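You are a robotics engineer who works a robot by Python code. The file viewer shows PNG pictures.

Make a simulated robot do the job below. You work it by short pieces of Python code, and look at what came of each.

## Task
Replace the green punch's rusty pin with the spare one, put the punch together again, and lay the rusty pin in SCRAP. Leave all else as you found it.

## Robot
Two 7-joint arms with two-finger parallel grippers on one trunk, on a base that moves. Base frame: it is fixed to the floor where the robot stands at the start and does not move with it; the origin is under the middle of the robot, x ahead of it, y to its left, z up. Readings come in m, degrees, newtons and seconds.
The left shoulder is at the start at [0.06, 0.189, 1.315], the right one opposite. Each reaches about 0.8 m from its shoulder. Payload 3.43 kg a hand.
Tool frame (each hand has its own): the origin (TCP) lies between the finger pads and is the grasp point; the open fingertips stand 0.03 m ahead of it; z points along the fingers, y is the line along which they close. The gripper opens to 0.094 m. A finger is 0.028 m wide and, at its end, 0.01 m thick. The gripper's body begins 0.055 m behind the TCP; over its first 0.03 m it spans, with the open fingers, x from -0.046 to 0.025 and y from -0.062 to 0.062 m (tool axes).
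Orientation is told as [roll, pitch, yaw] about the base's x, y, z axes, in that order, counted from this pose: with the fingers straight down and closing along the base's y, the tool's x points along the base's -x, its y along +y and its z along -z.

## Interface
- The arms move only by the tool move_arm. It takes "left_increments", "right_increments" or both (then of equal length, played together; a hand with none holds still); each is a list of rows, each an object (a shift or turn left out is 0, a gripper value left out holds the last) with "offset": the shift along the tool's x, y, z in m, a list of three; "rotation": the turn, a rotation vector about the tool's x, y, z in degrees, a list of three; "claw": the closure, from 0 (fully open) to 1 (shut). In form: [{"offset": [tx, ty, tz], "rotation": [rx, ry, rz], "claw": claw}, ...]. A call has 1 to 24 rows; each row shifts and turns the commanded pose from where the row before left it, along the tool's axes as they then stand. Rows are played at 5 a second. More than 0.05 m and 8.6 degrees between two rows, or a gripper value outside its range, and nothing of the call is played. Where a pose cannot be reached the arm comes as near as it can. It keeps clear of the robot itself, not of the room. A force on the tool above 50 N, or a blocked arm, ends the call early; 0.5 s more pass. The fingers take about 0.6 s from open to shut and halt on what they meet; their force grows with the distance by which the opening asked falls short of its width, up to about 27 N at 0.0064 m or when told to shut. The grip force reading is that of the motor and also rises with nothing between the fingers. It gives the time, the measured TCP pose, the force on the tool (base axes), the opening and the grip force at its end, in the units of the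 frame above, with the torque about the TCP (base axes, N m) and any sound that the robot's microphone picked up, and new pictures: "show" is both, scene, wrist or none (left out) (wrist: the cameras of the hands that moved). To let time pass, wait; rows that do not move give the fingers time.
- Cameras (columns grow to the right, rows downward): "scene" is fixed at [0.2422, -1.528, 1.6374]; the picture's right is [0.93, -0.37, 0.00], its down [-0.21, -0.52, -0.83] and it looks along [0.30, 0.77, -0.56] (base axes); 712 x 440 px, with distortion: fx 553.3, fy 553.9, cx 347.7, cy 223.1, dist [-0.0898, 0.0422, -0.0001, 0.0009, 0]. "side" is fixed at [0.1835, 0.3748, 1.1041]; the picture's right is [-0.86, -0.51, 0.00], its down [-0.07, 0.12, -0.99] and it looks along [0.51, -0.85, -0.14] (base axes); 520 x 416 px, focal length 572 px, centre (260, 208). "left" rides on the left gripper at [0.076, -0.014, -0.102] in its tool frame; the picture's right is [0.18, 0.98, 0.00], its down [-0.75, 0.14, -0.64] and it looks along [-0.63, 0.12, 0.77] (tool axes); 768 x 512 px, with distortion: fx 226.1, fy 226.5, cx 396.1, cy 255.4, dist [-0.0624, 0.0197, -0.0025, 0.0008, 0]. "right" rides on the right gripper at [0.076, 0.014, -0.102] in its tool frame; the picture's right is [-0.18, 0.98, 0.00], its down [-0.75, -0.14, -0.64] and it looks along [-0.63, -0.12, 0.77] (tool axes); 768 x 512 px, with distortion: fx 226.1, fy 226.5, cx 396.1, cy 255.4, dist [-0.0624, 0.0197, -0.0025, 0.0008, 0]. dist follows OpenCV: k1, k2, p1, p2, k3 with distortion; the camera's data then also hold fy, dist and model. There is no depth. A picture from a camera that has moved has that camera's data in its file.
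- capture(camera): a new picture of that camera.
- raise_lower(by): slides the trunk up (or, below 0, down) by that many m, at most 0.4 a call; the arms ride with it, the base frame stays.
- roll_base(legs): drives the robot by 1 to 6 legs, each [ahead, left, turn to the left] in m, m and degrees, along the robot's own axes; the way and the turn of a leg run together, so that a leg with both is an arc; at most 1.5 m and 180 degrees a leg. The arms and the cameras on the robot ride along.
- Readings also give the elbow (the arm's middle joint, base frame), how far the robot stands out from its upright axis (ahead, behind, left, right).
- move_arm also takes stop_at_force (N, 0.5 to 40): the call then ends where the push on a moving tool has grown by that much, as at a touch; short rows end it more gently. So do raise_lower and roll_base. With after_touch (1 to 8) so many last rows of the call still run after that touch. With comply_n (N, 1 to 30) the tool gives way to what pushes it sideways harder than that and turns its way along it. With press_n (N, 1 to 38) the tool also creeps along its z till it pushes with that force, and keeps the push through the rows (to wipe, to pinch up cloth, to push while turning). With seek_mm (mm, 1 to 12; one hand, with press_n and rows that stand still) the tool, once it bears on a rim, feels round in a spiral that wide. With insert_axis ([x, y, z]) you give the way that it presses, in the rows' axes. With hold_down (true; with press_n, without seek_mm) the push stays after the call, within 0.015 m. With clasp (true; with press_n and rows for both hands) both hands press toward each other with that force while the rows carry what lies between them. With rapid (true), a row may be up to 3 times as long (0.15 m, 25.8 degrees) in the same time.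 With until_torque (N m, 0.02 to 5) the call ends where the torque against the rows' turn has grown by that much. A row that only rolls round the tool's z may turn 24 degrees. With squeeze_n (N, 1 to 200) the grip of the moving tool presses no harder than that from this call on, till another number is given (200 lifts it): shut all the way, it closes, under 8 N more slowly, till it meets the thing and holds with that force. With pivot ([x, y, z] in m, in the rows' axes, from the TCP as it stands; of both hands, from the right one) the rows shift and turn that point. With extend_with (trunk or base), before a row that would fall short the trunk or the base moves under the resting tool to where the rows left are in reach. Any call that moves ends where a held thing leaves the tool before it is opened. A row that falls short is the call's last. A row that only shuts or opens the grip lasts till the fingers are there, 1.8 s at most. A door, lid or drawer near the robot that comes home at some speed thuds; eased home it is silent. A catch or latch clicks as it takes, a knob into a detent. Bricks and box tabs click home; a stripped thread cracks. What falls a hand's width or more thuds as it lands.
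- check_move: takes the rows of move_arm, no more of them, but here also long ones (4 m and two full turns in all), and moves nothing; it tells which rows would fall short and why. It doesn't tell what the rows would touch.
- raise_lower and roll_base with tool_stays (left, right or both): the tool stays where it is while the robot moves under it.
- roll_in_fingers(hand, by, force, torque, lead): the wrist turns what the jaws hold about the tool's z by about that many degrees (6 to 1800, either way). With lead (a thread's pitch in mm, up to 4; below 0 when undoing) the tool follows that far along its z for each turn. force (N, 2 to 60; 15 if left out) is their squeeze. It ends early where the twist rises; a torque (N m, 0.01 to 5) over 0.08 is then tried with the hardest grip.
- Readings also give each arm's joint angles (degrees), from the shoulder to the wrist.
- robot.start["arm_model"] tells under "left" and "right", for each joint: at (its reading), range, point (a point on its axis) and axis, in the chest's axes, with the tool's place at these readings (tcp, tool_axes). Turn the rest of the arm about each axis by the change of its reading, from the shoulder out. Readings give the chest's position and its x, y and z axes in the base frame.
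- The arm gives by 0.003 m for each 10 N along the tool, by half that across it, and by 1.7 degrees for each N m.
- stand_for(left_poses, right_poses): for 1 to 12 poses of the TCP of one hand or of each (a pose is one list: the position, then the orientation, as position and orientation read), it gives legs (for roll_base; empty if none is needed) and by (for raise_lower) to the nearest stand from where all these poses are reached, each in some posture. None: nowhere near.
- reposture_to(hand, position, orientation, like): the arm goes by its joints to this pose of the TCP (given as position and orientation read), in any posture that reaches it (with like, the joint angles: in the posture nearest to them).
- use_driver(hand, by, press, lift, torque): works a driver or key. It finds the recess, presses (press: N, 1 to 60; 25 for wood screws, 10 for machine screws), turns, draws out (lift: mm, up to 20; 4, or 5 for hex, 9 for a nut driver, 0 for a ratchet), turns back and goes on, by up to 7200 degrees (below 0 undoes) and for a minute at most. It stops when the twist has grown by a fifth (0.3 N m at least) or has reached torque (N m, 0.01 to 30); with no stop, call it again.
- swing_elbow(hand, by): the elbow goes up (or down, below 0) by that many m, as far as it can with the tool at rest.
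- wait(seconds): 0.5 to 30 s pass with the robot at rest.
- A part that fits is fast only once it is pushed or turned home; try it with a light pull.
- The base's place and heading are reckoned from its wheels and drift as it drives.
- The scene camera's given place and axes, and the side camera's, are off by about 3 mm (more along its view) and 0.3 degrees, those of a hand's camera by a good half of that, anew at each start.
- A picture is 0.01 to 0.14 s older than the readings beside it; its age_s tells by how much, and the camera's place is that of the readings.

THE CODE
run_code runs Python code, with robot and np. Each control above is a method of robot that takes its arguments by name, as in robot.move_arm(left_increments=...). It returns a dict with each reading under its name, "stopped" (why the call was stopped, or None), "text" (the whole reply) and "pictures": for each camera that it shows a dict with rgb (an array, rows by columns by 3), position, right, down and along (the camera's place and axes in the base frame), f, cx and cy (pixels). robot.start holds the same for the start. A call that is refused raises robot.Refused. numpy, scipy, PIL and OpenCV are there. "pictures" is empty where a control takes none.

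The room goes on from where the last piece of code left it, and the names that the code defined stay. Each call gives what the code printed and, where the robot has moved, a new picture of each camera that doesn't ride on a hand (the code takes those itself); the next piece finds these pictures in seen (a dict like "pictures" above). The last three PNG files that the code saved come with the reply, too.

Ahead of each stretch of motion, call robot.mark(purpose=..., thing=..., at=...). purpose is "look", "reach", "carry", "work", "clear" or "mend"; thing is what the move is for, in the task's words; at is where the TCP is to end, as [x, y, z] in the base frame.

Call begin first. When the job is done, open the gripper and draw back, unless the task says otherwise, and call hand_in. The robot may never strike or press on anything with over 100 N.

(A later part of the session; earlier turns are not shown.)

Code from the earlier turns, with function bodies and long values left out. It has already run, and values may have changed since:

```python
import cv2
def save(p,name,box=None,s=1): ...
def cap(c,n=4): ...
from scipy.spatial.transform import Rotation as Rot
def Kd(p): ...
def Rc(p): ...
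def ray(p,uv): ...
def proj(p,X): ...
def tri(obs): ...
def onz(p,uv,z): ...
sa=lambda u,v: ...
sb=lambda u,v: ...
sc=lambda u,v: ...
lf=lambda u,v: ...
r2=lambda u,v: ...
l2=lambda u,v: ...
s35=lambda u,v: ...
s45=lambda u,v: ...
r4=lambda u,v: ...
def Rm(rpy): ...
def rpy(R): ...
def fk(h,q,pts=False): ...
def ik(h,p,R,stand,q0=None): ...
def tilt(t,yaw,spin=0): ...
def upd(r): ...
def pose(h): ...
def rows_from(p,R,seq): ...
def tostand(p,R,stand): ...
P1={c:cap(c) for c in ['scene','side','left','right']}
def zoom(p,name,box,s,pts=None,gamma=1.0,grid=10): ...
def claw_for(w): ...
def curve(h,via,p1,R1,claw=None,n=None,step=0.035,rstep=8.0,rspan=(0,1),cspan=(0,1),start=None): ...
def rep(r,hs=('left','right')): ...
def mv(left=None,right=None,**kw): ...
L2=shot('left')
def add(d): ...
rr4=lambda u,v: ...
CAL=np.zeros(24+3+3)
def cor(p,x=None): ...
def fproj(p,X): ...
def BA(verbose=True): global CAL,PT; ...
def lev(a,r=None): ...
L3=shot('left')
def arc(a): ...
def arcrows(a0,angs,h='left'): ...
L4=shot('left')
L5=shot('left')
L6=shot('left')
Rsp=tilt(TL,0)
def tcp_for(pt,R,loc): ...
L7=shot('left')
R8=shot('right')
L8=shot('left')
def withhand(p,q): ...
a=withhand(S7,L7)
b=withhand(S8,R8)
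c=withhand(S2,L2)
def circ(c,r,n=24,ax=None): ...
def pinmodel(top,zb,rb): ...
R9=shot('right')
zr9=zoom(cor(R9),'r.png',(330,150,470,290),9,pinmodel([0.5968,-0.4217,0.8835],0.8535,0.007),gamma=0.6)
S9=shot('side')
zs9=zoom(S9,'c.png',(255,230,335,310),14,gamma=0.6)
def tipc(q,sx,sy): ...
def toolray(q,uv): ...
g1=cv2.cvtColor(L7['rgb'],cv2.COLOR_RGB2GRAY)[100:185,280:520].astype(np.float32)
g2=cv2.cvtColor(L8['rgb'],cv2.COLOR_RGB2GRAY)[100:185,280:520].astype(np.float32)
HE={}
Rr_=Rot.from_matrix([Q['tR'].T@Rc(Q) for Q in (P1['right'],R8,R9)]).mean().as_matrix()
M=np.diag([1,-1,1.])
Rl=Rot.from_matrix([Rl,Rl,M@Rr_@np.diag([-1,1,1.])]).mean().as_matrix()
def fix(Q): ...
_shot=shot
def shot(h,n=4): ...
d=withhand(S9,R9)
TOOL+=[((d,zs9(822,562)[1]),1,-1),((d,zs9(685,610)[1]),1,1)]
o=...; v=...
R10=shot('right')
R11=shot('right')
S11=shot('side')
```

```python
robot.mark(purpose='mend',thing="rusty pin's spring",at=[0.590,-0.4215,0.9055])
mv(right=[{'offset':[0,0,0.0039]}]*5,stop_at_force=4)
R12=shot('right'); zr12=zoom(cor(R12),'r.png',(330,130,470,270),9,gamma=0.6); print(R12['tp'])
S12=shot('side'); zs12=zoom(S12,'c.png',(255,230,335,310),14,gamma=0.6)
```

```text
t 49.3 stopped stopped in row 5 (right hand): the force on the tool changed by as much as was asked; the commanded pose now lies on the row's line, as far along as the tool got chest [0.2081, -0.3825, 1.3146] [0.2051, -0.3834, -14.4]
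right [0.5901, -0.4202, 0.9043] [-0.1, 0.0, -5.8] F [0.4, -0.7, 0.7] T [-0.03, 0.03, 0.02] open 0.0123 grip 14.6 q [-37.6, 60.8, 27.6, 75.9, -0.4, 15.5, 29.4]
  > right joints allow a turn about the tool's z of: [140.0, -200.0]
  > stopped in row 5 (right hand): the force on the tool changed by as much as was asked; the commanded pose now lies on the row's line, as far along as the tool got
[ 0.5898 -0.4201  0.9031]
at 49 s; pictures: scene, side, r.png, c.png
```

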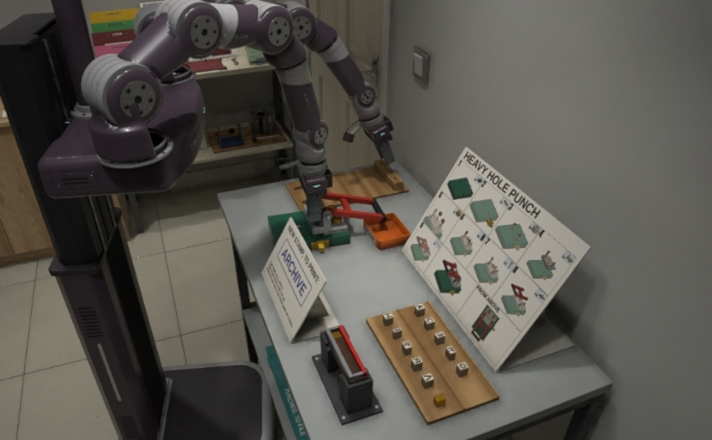

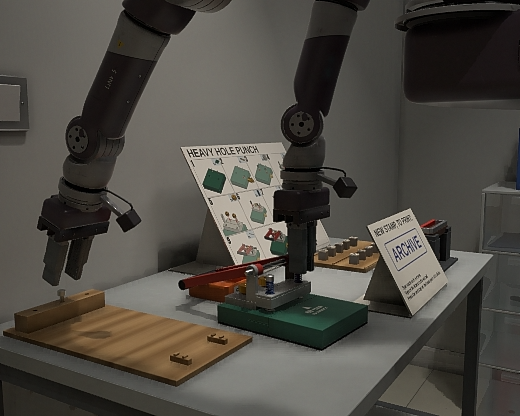

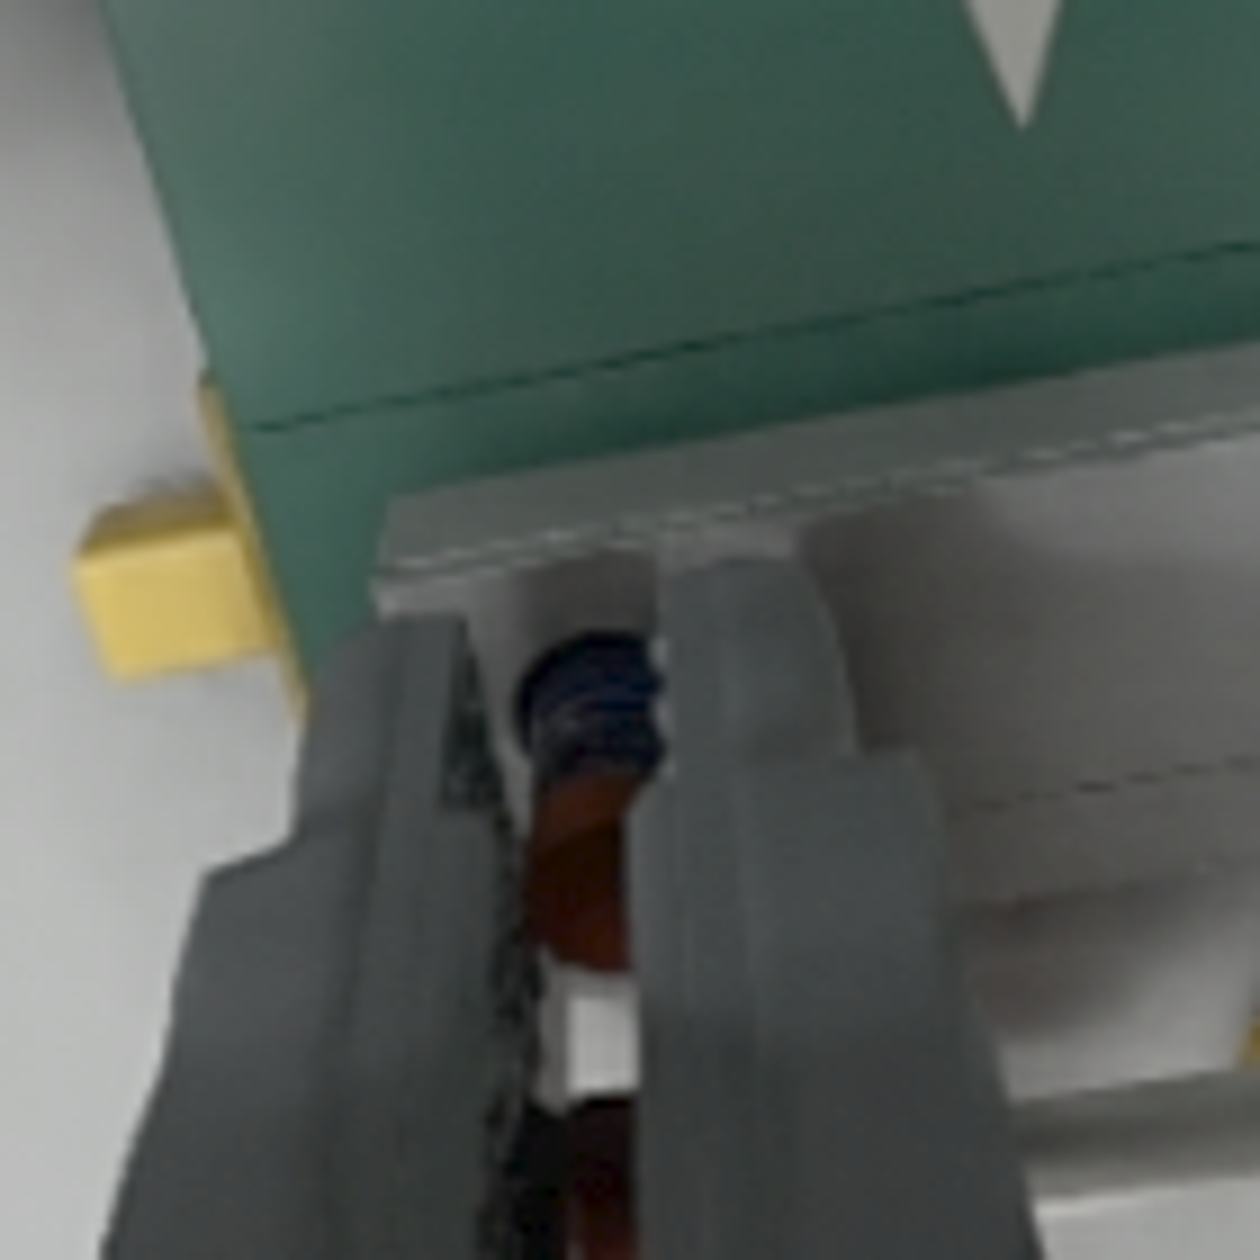

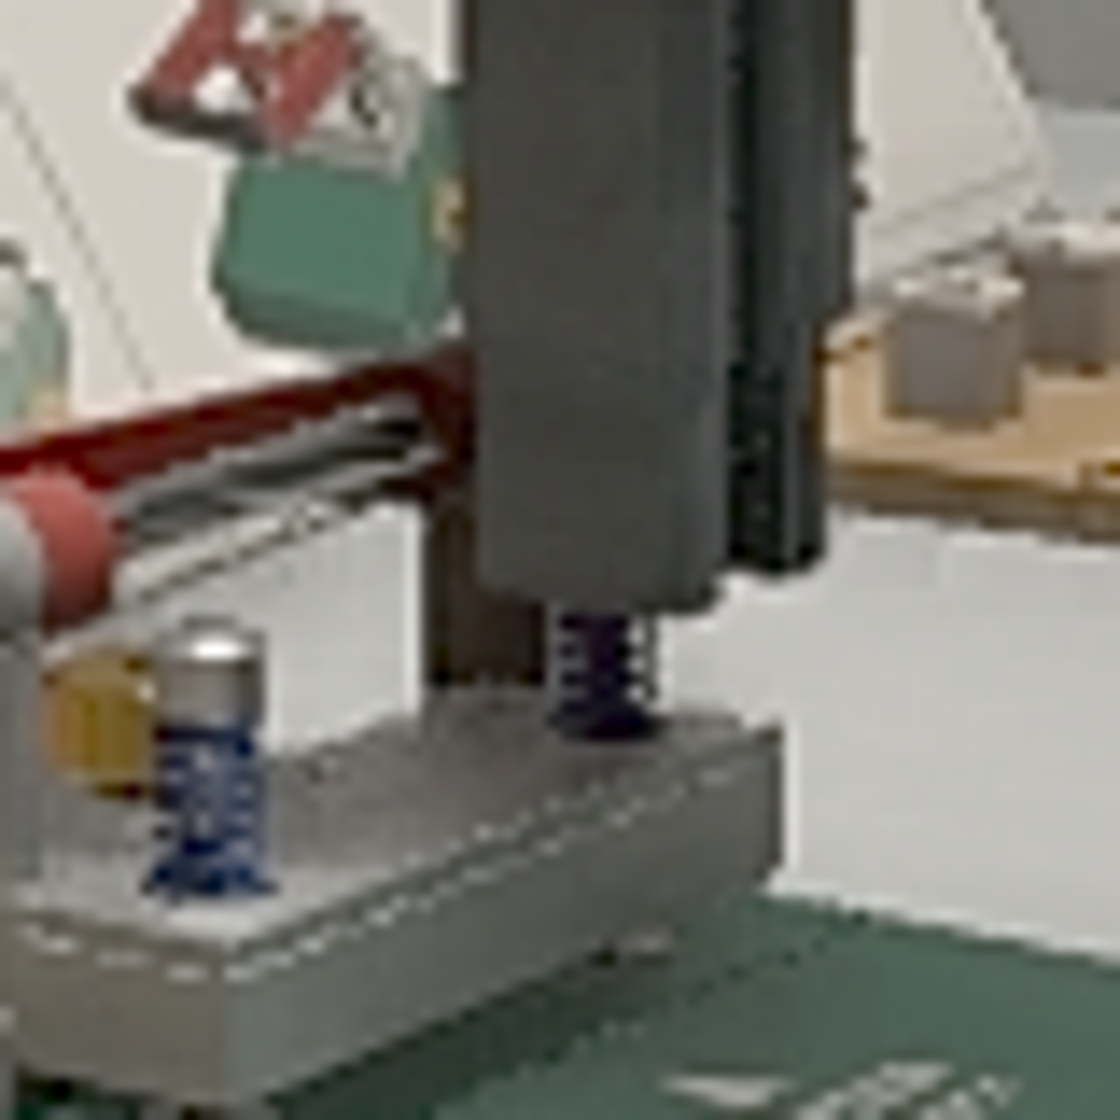

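```python
robot.mark(purpose='mend',thing="rusty pin",at=[0.590,-0.4212,0.907])
mv(right=[{'claw':claw_for(0.019)},{'offset':[0,-0.0003,-0.0032]},{},{'claw':1.0}],squeeze_n=16)
R13=shot('right'); print(R13['tp'])
robot.mark(purpose='work',thing="rusty pin",at=[0.590,-0.4212,0.917])
mv(right=[{'offset':[0,0,-0.0035]}]*3,stop_at_force=8)
R14=shot('right'); zr14=zoom(cor(R14),'r.png',(330,130,470,270),9,gamma=0.6); print(R14['tp'])
S14=shot('side'); zs14=zoom(S14,'c.png',(255,230,335,310),14,gamma=0.6)
```

```text
t 51.1 stopped None chest [0.2077, -0.3825, 1.3147] [0.2051, -0.3834, -14.4]
right [0.5894, -0.4222, 0.9082] [0.0, -0.3, -5.8] F [0.3, 0.1, 1.7] T [0.0, -0.03, -0.01] open 0.0121 grip 15.1 q [-37.5, 60.0, 27.8, 76.5, -0.7, 15.3, 29.6]
  > left_mean force: [-0.09, -0.1, -0.06]
  > right_mean force: [0.4, 0.15, 1.04]
  > right joints allow a turn about the tool's z of: [140.0, -200.0]
[ 0.5902 -0.4222  0.9077]
t 52.0 stopped None chest [0.208, -0.3825, 1.3146] [0.2051, -0.3834, -14.4]
right [0.5897, -0.4222, 0.9186] [0.0, -0.2, -5.8] F [-0.7, 0.4, 0.2] T [-0.02, 0.01, -0.03] open 0.0121 grip 15.0 q [-37.5, 58.1, 27.9, 77.9, -0.5, 15.7, 29.4]
  > right joints allow a turn about the tool's z of: [140.0, -200.0]
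[ 0.5905 -0.422   0.9191]
at 52 s; pictures: scene, side, r.png, c.png
```

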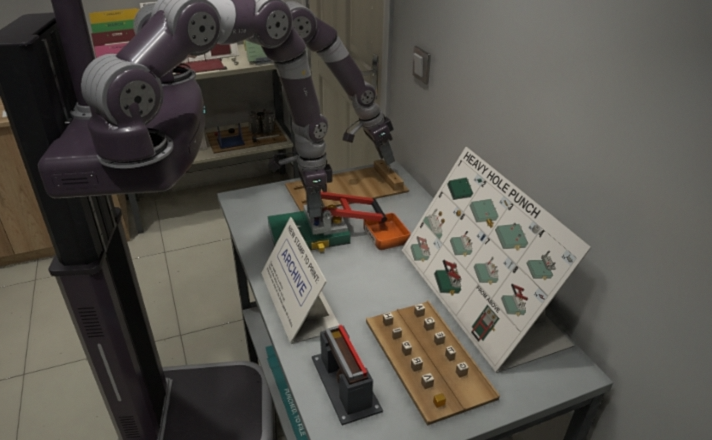

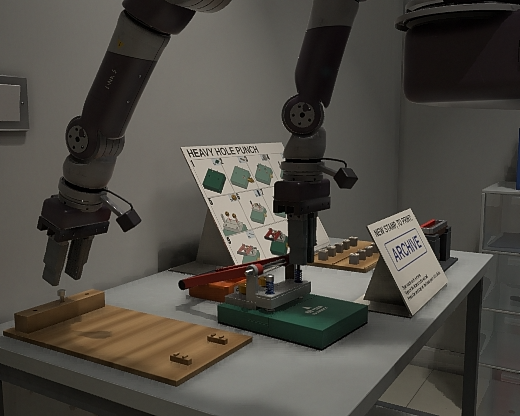

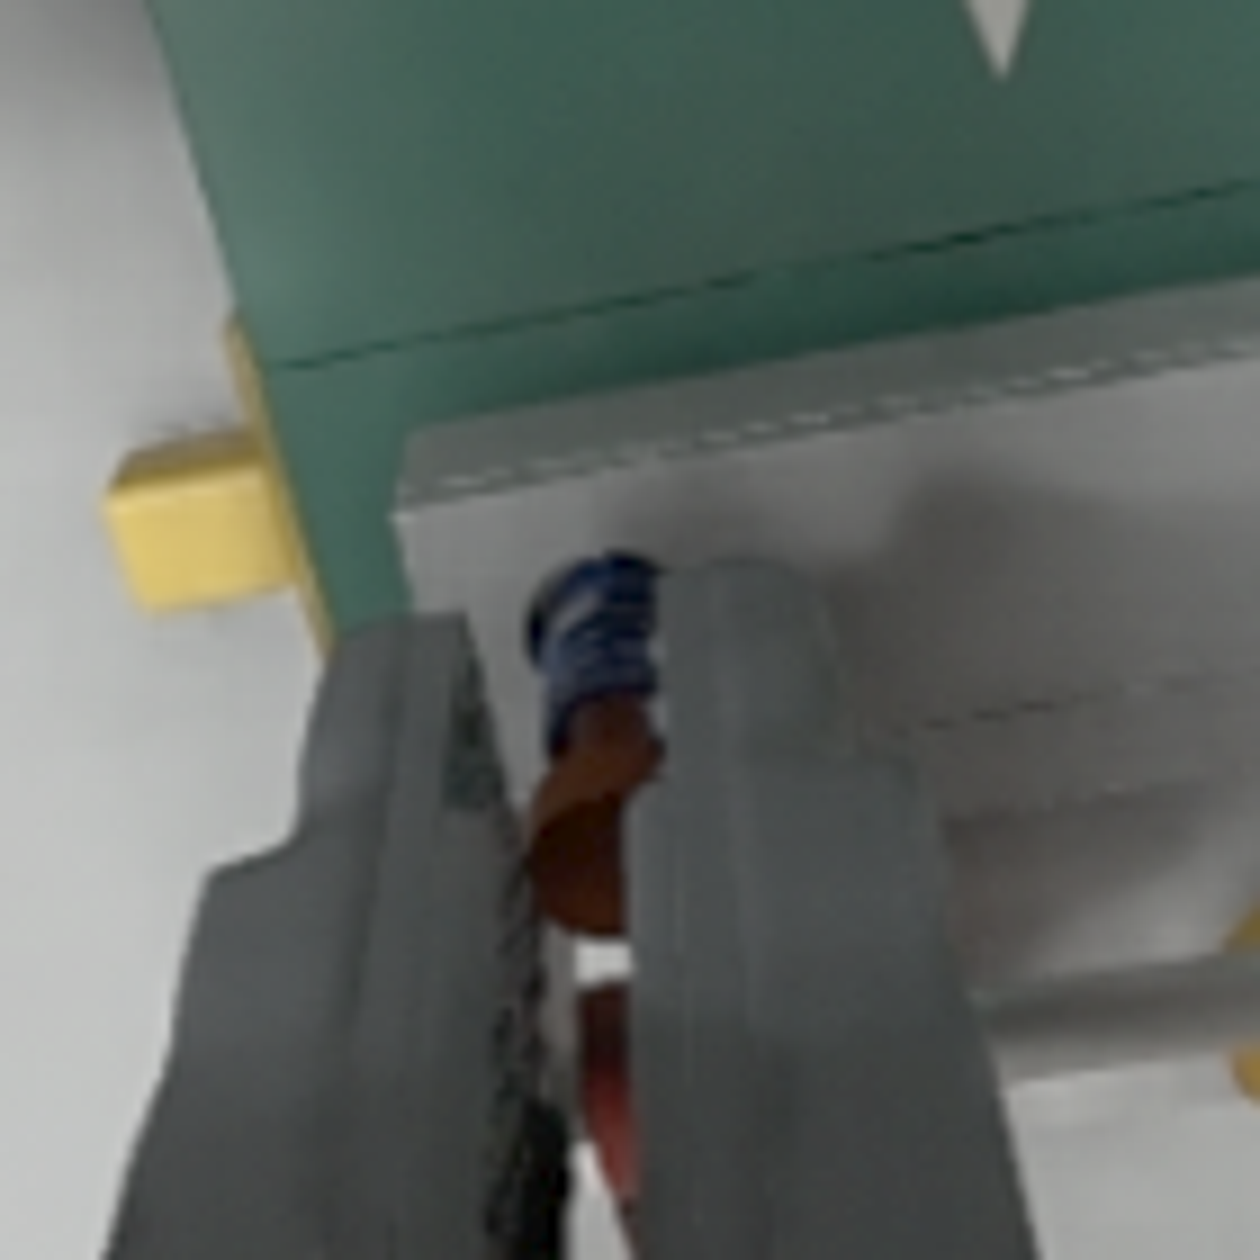

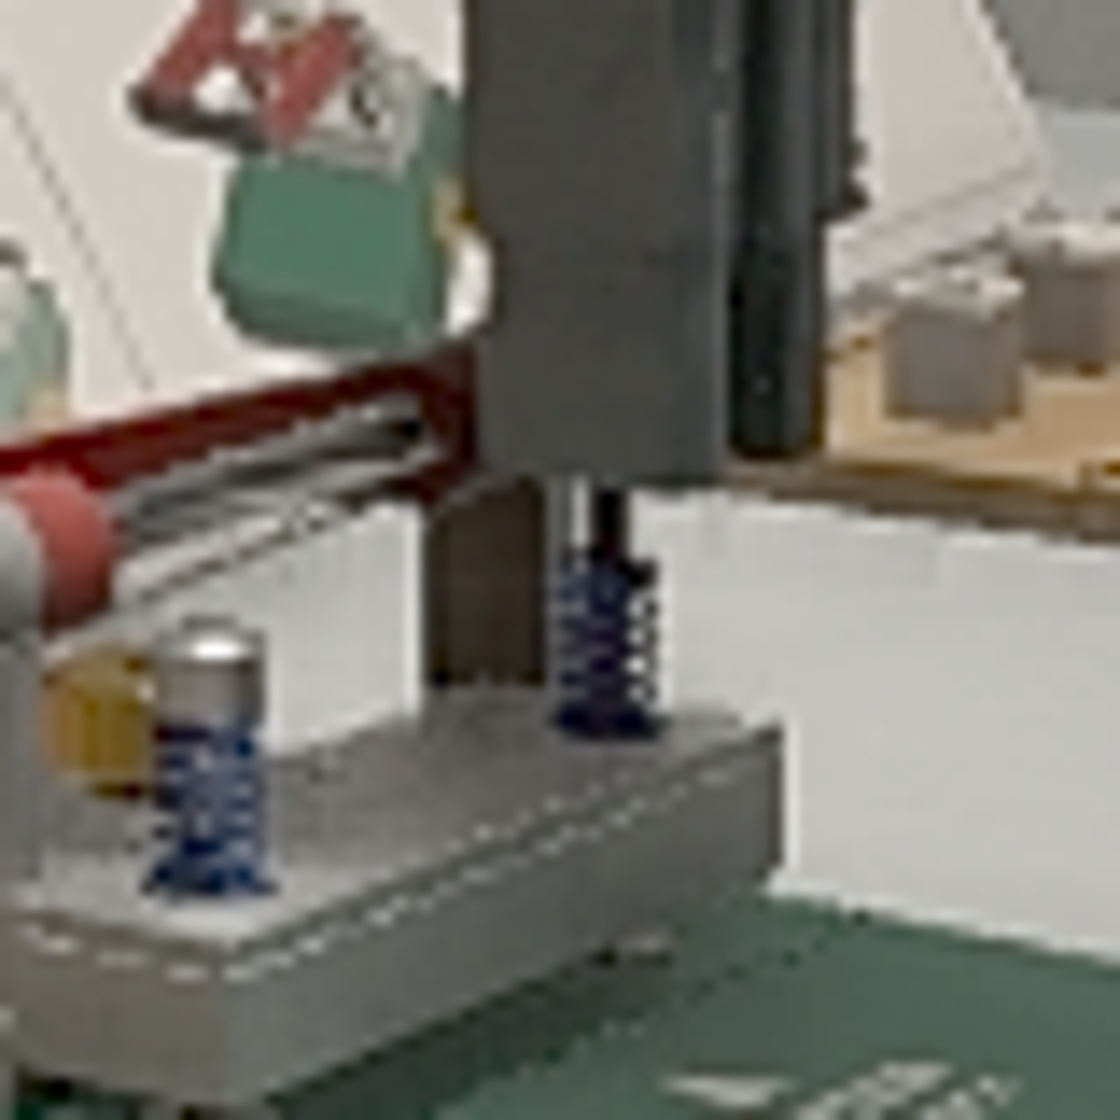

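```python
p0=np.array([0.590,-0.422,0.9187]);Rs=tilt(0,-5.8)
up=[{'offset':[0,0,-d]} for d in (0.004,0.005,0.006,0.006,0.007,0.008)]
WAIT=np.array([0.665,-0.572,0.925]);RW=tilt(0,42)
st=(p0+[0,0,0.036],Rs)
rows=up+curve('right',[st[0]+[0,0,0.02],[0.63,-0.51,0.975]],WAIT,RW,start=st,step=0.025,rspan=(0.05,1))
print(len(rows),robot.check_move(right_increments=rows)['text'])
robot.mark(purpose='carry',thing="rusty pin",at=WAIT.tolist())
mv(right=rows)
R15=shot('right'); save(R15,'r.png',s=2); print(R15['tp'])
S15=shot('side'); zs15=zoom(S15,'c.png',(255,230,335,310),14,gamma=0.6)
L15=shot('left'); zl15=zoom(cor(L15),'l.png',(280,110,520,240),6.5,gamma=0.6); print(L15['tp'],rpy(L15['tR']),pose('left')[0])
```

```text
16 every row is in reach
t 55.7 stopped None chest [0.2076, -0.3833, 1.3147] [0.2051, -0.3834, -14.4]
right [0.6657, -0.5731, 0.926] [-0.2, -0.2, 42.3] F [-0.6, -0.8, -0.2] T [0.0, 0.02, 0.02] open 0.0121 grip 15.2 q [-15.3, 62.7, 23.1, 69.8, 0.1, 23.8, -41.4]
  > right joints allow a turn about the tool's z of: [210.0, -130.0]
[ 0.666  -0.5735  0.9251]
[ 0.8852 -0.1985  0.9001] [  0.1691 -21.8476  -0.1842] [ 0.8839 -0.1988  0.9005]
at 56 s; pictures: scene, side, r.png, c.png, l.png
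```

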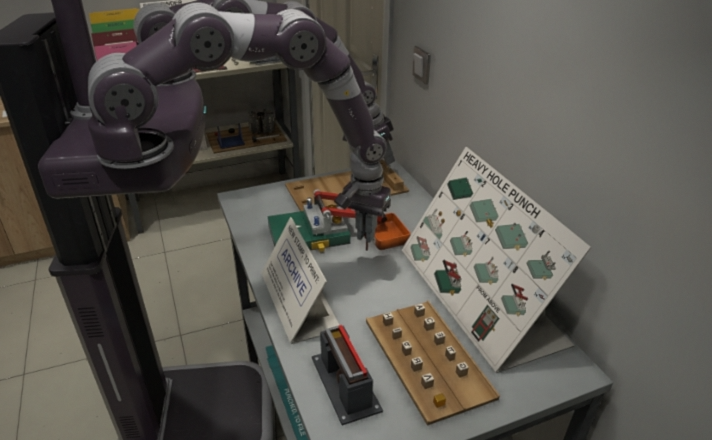

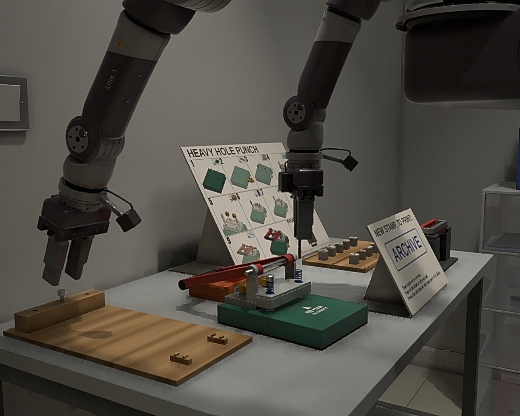

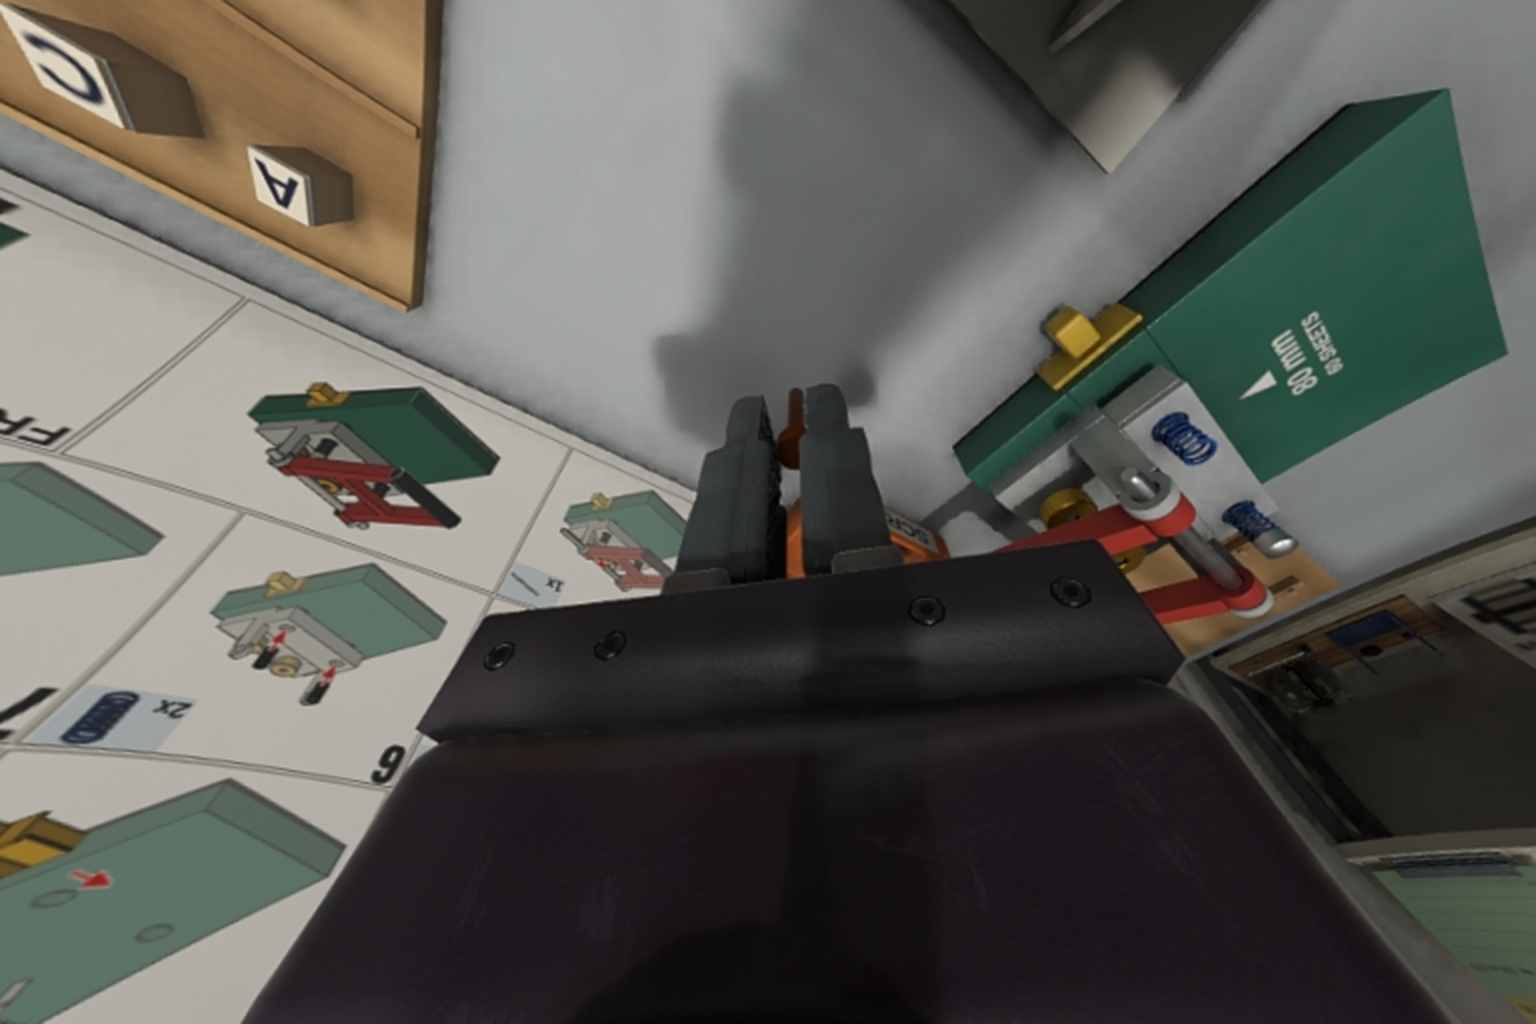

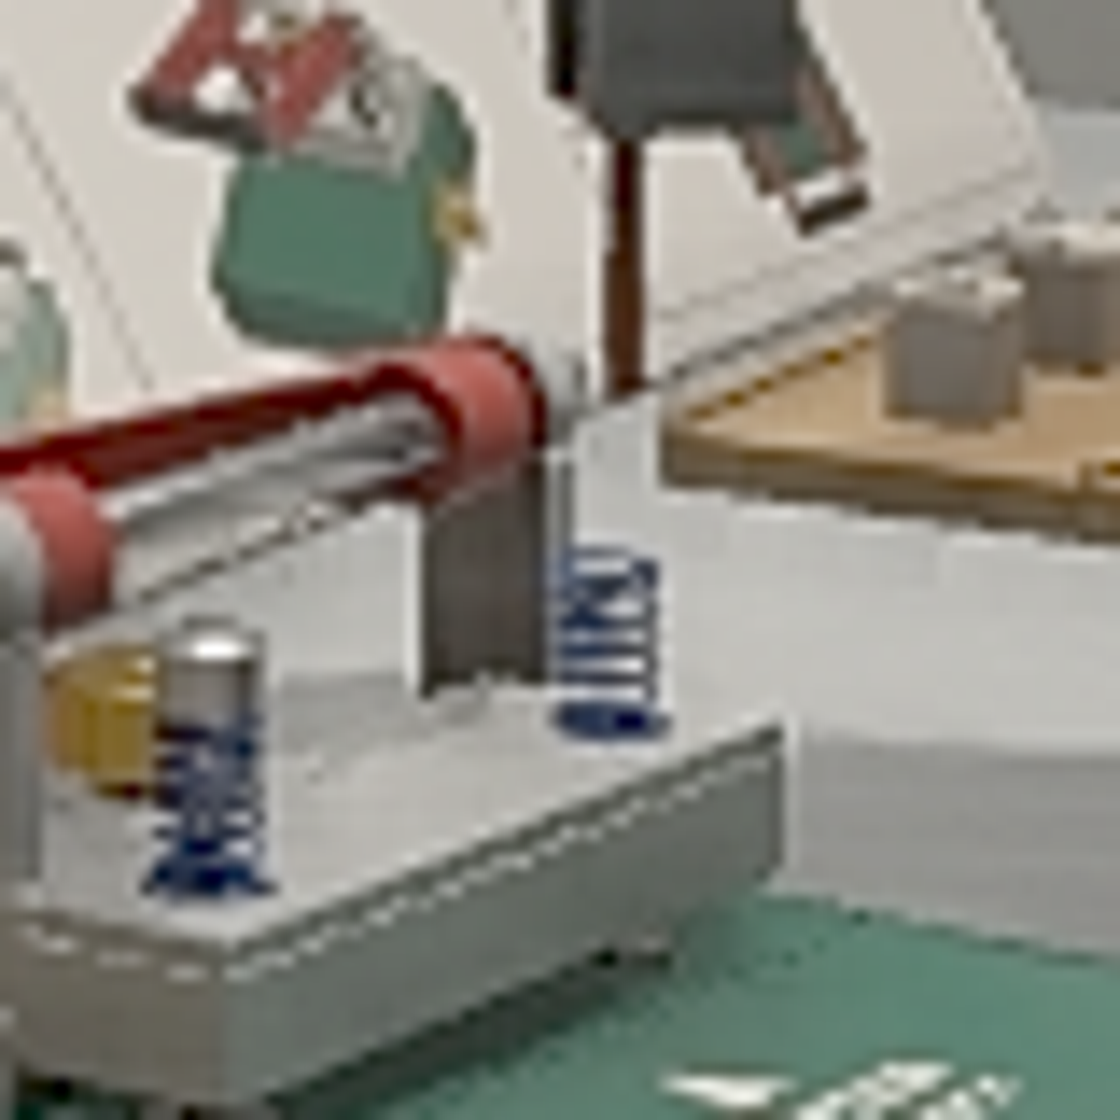

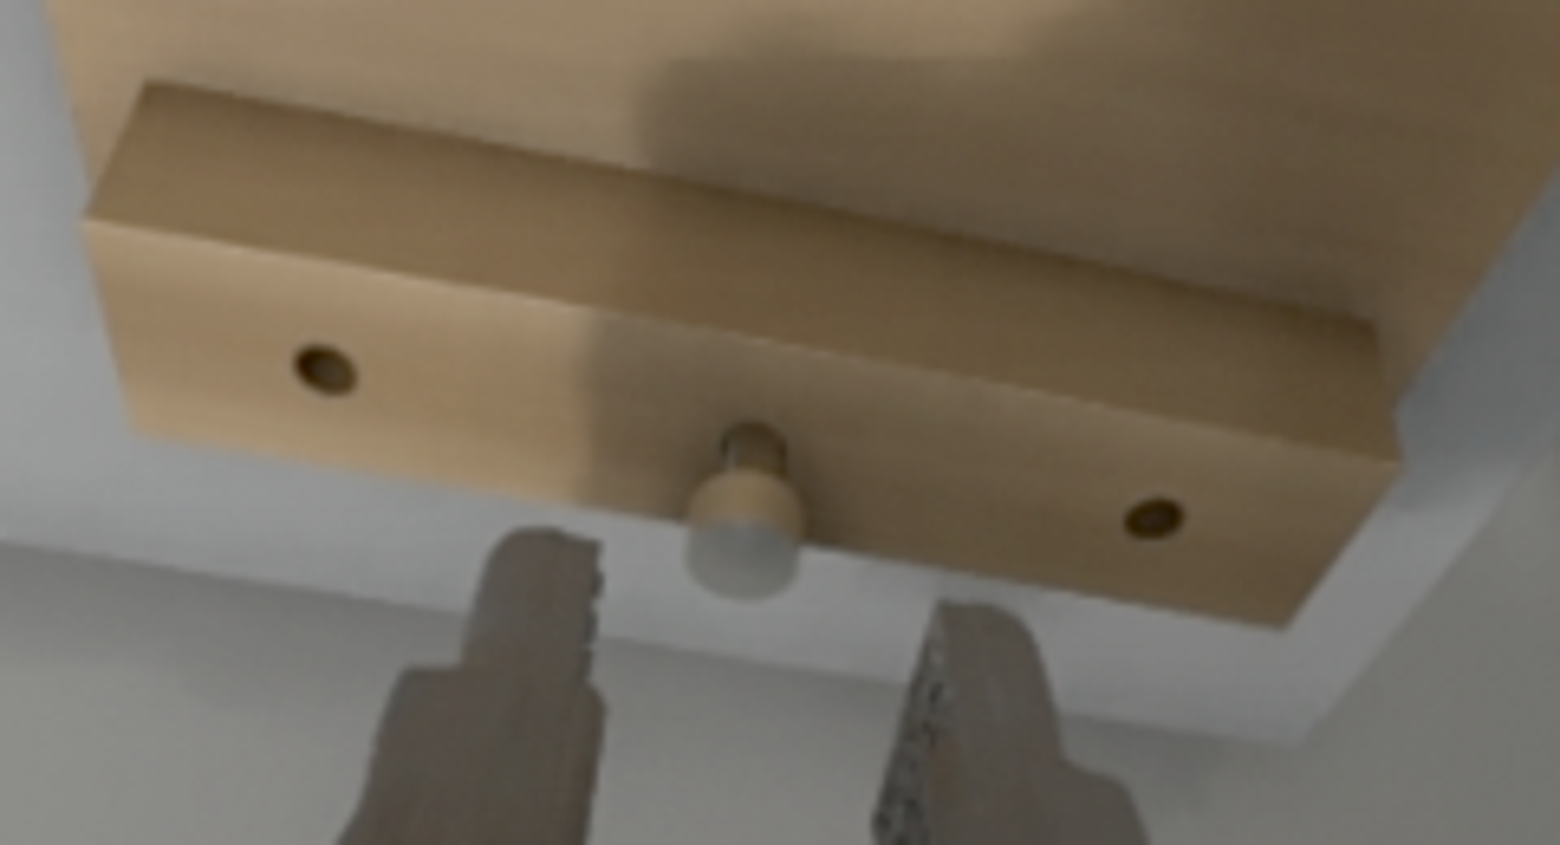

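```python
q=cor(L15)
def planefit(q,uvs,dist):
    from scipy.optimize import brentq
    z=brentq(lambda z:np.linalg.norm(onz(q,uvs[0],z)-onz(q,uvs[1],z))-dist,0.78,0.88); return onz(q,uvs[0],z),onz(q,uvs[1],z)
h1,h2=planefit(q,[zl15(325,370)[1],zl15(1154,519)[1]],0.1); mid=(h1+h2)/2; print(h1,h2,mid)
for uv,dz in[((742,557),0.018),((747,512),0.010),((755,447),0)]: print(onz(q,zl15(*uv)[1],mid[2]+dz))
head=onz(q,zl15(744,535)[1],mid[2]+0.014)
cross=np.array([(head[0]+mid[0])/2,head[1],mid[2]+0.011])
gL=tcp_for(cross,Rsp,[-0.003,0,0.030]); print(gL)
st=(L15['tp'],Rsp)
robot.mark(purpose='reach',thing="spare pin",at=gL.tolist())
mv(left=curve('left',[],gL,Rsp,n=5,start=st,claw=claw_for(0.023))+[{}])
L16=shot('left'); zl16=zoom(cor(L16),'l.png',(250,140,550,290),5.5,gamma=0.6); print(L16['tp'],rpy(L16['tR']))
S16=shot('side'); zs16=zoom(S16,'c.png',(20,260,110,330),14,gamma=0.6)
```

```text
[ 0.8996 -0.2498  0.8336] [ 0.8998 -0.1498  0.8336] [ 0.8997 -0.1998  0.8336]
[ 0.8995 -0.1999  0.8516]
[ 0.9006 -0.1997  0.8436]
[ 0.9    -0.1995  0.8336]
[ 0.8859 -0.1999  0.8713]
t 58.0 stopped None chest [0.2076, -0.3834, 1.3147] [0.2051, -0.3834, -14.4]
left [0.8849, -0.2022, 0.8709] [0.1, -21.7, -0.1] F [-0.8, 0.1, 0.1] T [-0.01, -0.02, -0.01] open 0.0226 grip 0.2 q [16.0, 89.9, 5.5, 49.6, 2.6, 13.3, -4.3]
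  > left joints allow a turn about the tool's z of: [170.0, -180.0]
[ 0.8864 -0.2012  0.8716] [  0.0767 -21.5723  -0.2282]
at 58 s; pictures: scene, side, l.png, c.png
```

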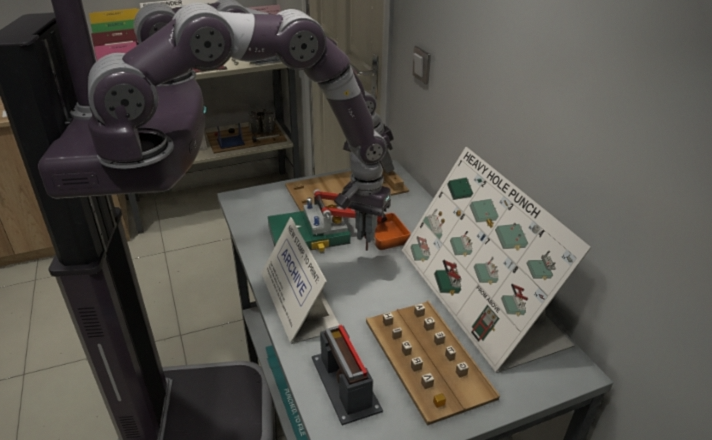

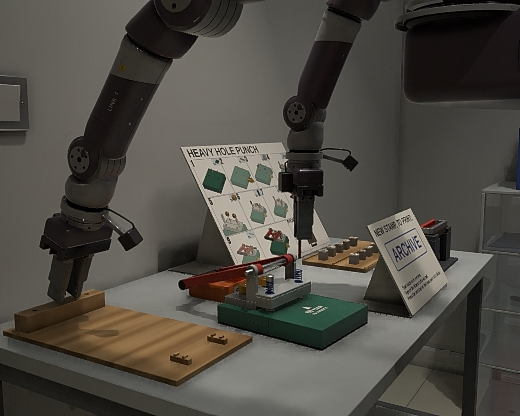

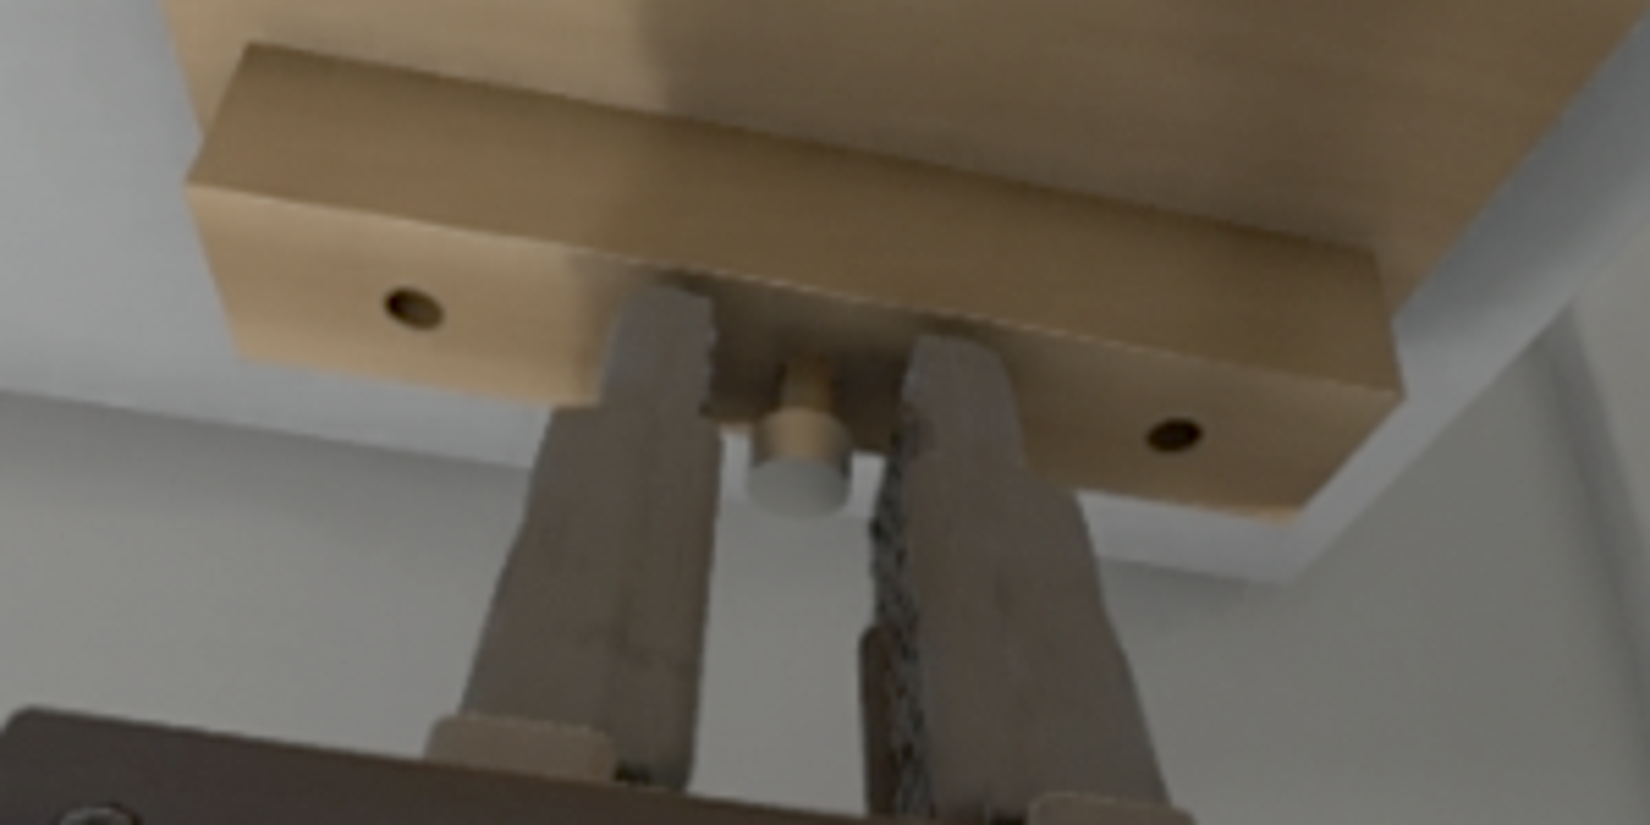

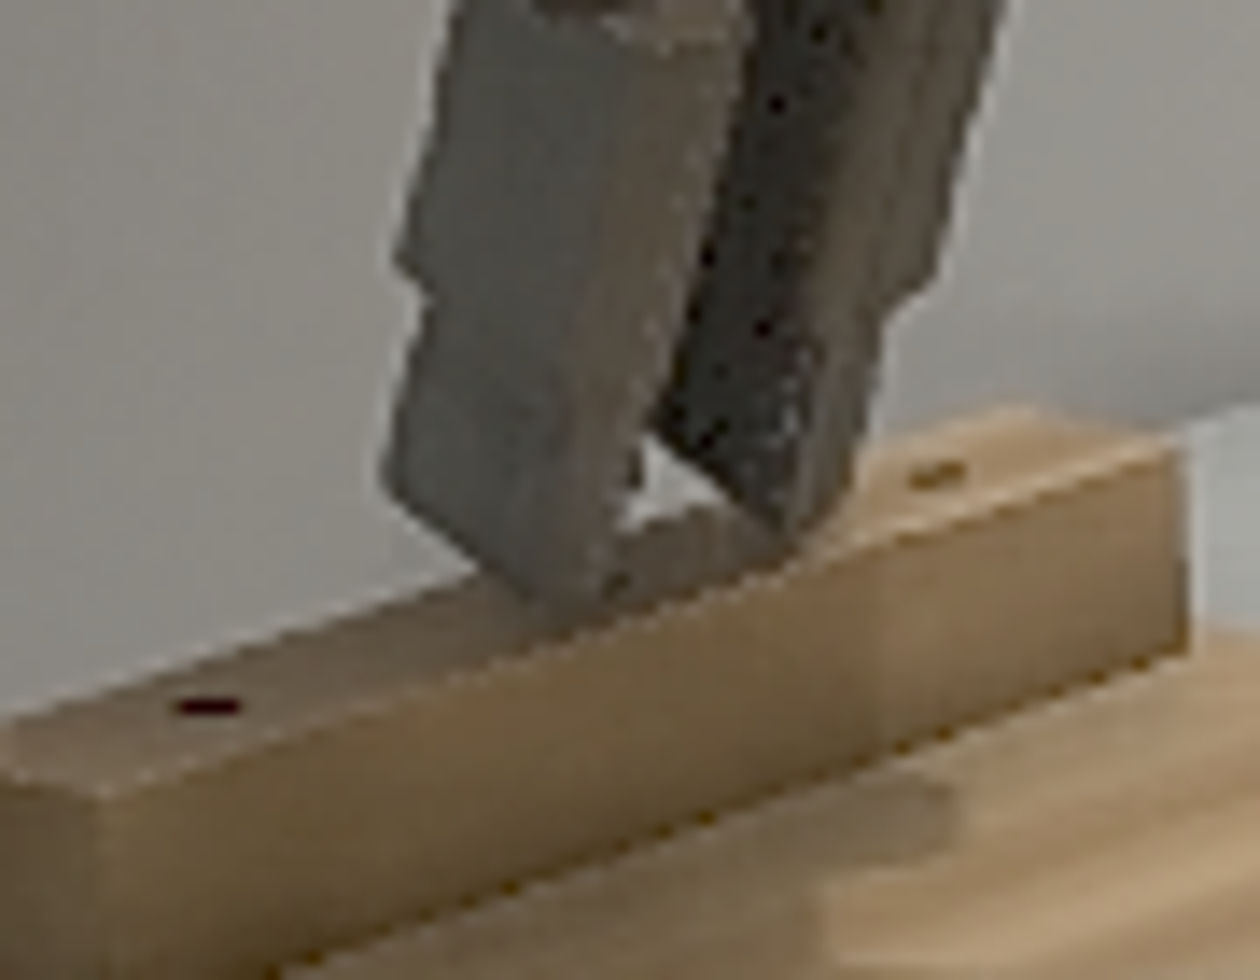

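```python
q=cor(L16)
h1,h2=planefit(q,[zl16(414,308)[1],zl16(1174,435)[1]],0.1); mid=(h1+h2)/2
T=lambda Q,X:Q['tR'].T@(X-Q['tp'])
print(mid,T(L16,mid+[0,0,0.011]),T(L16,onz(q,zl16(798,481)[1],mid[2]+0.018)))
```

```text
[ 0.901  -0.1999  0.8333] [-0.0035  0.0013  0.0307] [-0.005   0.0011  0.0238]
at 58 s; pictures: none, as the robot has not moved
```

```python
mv(left=[{'offset':[0,0.0011,0.0003],'claw':claw_for(0.017)},{'claw':1.0}],squeeze_n=22)
L17=shot('left'); print(L17['tp'],rpy(L17['tR']))
zl17=zoom(cor(L17),'l.png',(340,160,450,260),11,gamma=0.55)
zr15=zoom(cor(R15),'r.png',(550,170,670,300),10,gamma=0.7)
```

```text
t 59.0 stopped None chest [0.2074, -0.3834, 1.3147] [0.2051, -0.3834, -14.4]
left [0.8833, -0.1995, 0.8713] [0.4, -22.0, -0.3] F [0.0, 1.3, 0.8] T [0.04, 0.0, 0.02] open 0.0118 grip 21.7 q [16.0, 89.8, 5.6, 49.9, 2.0, 12.5, -3.8]
  > left joints allow a turn about the tool's z of: [170.0, -180.0]
[ 0.8852 -0.2003  0.8709] [  0.2844 -21.8277  -0.3586]
at 59 s; pictures: scene, side, l.png, r.png
```

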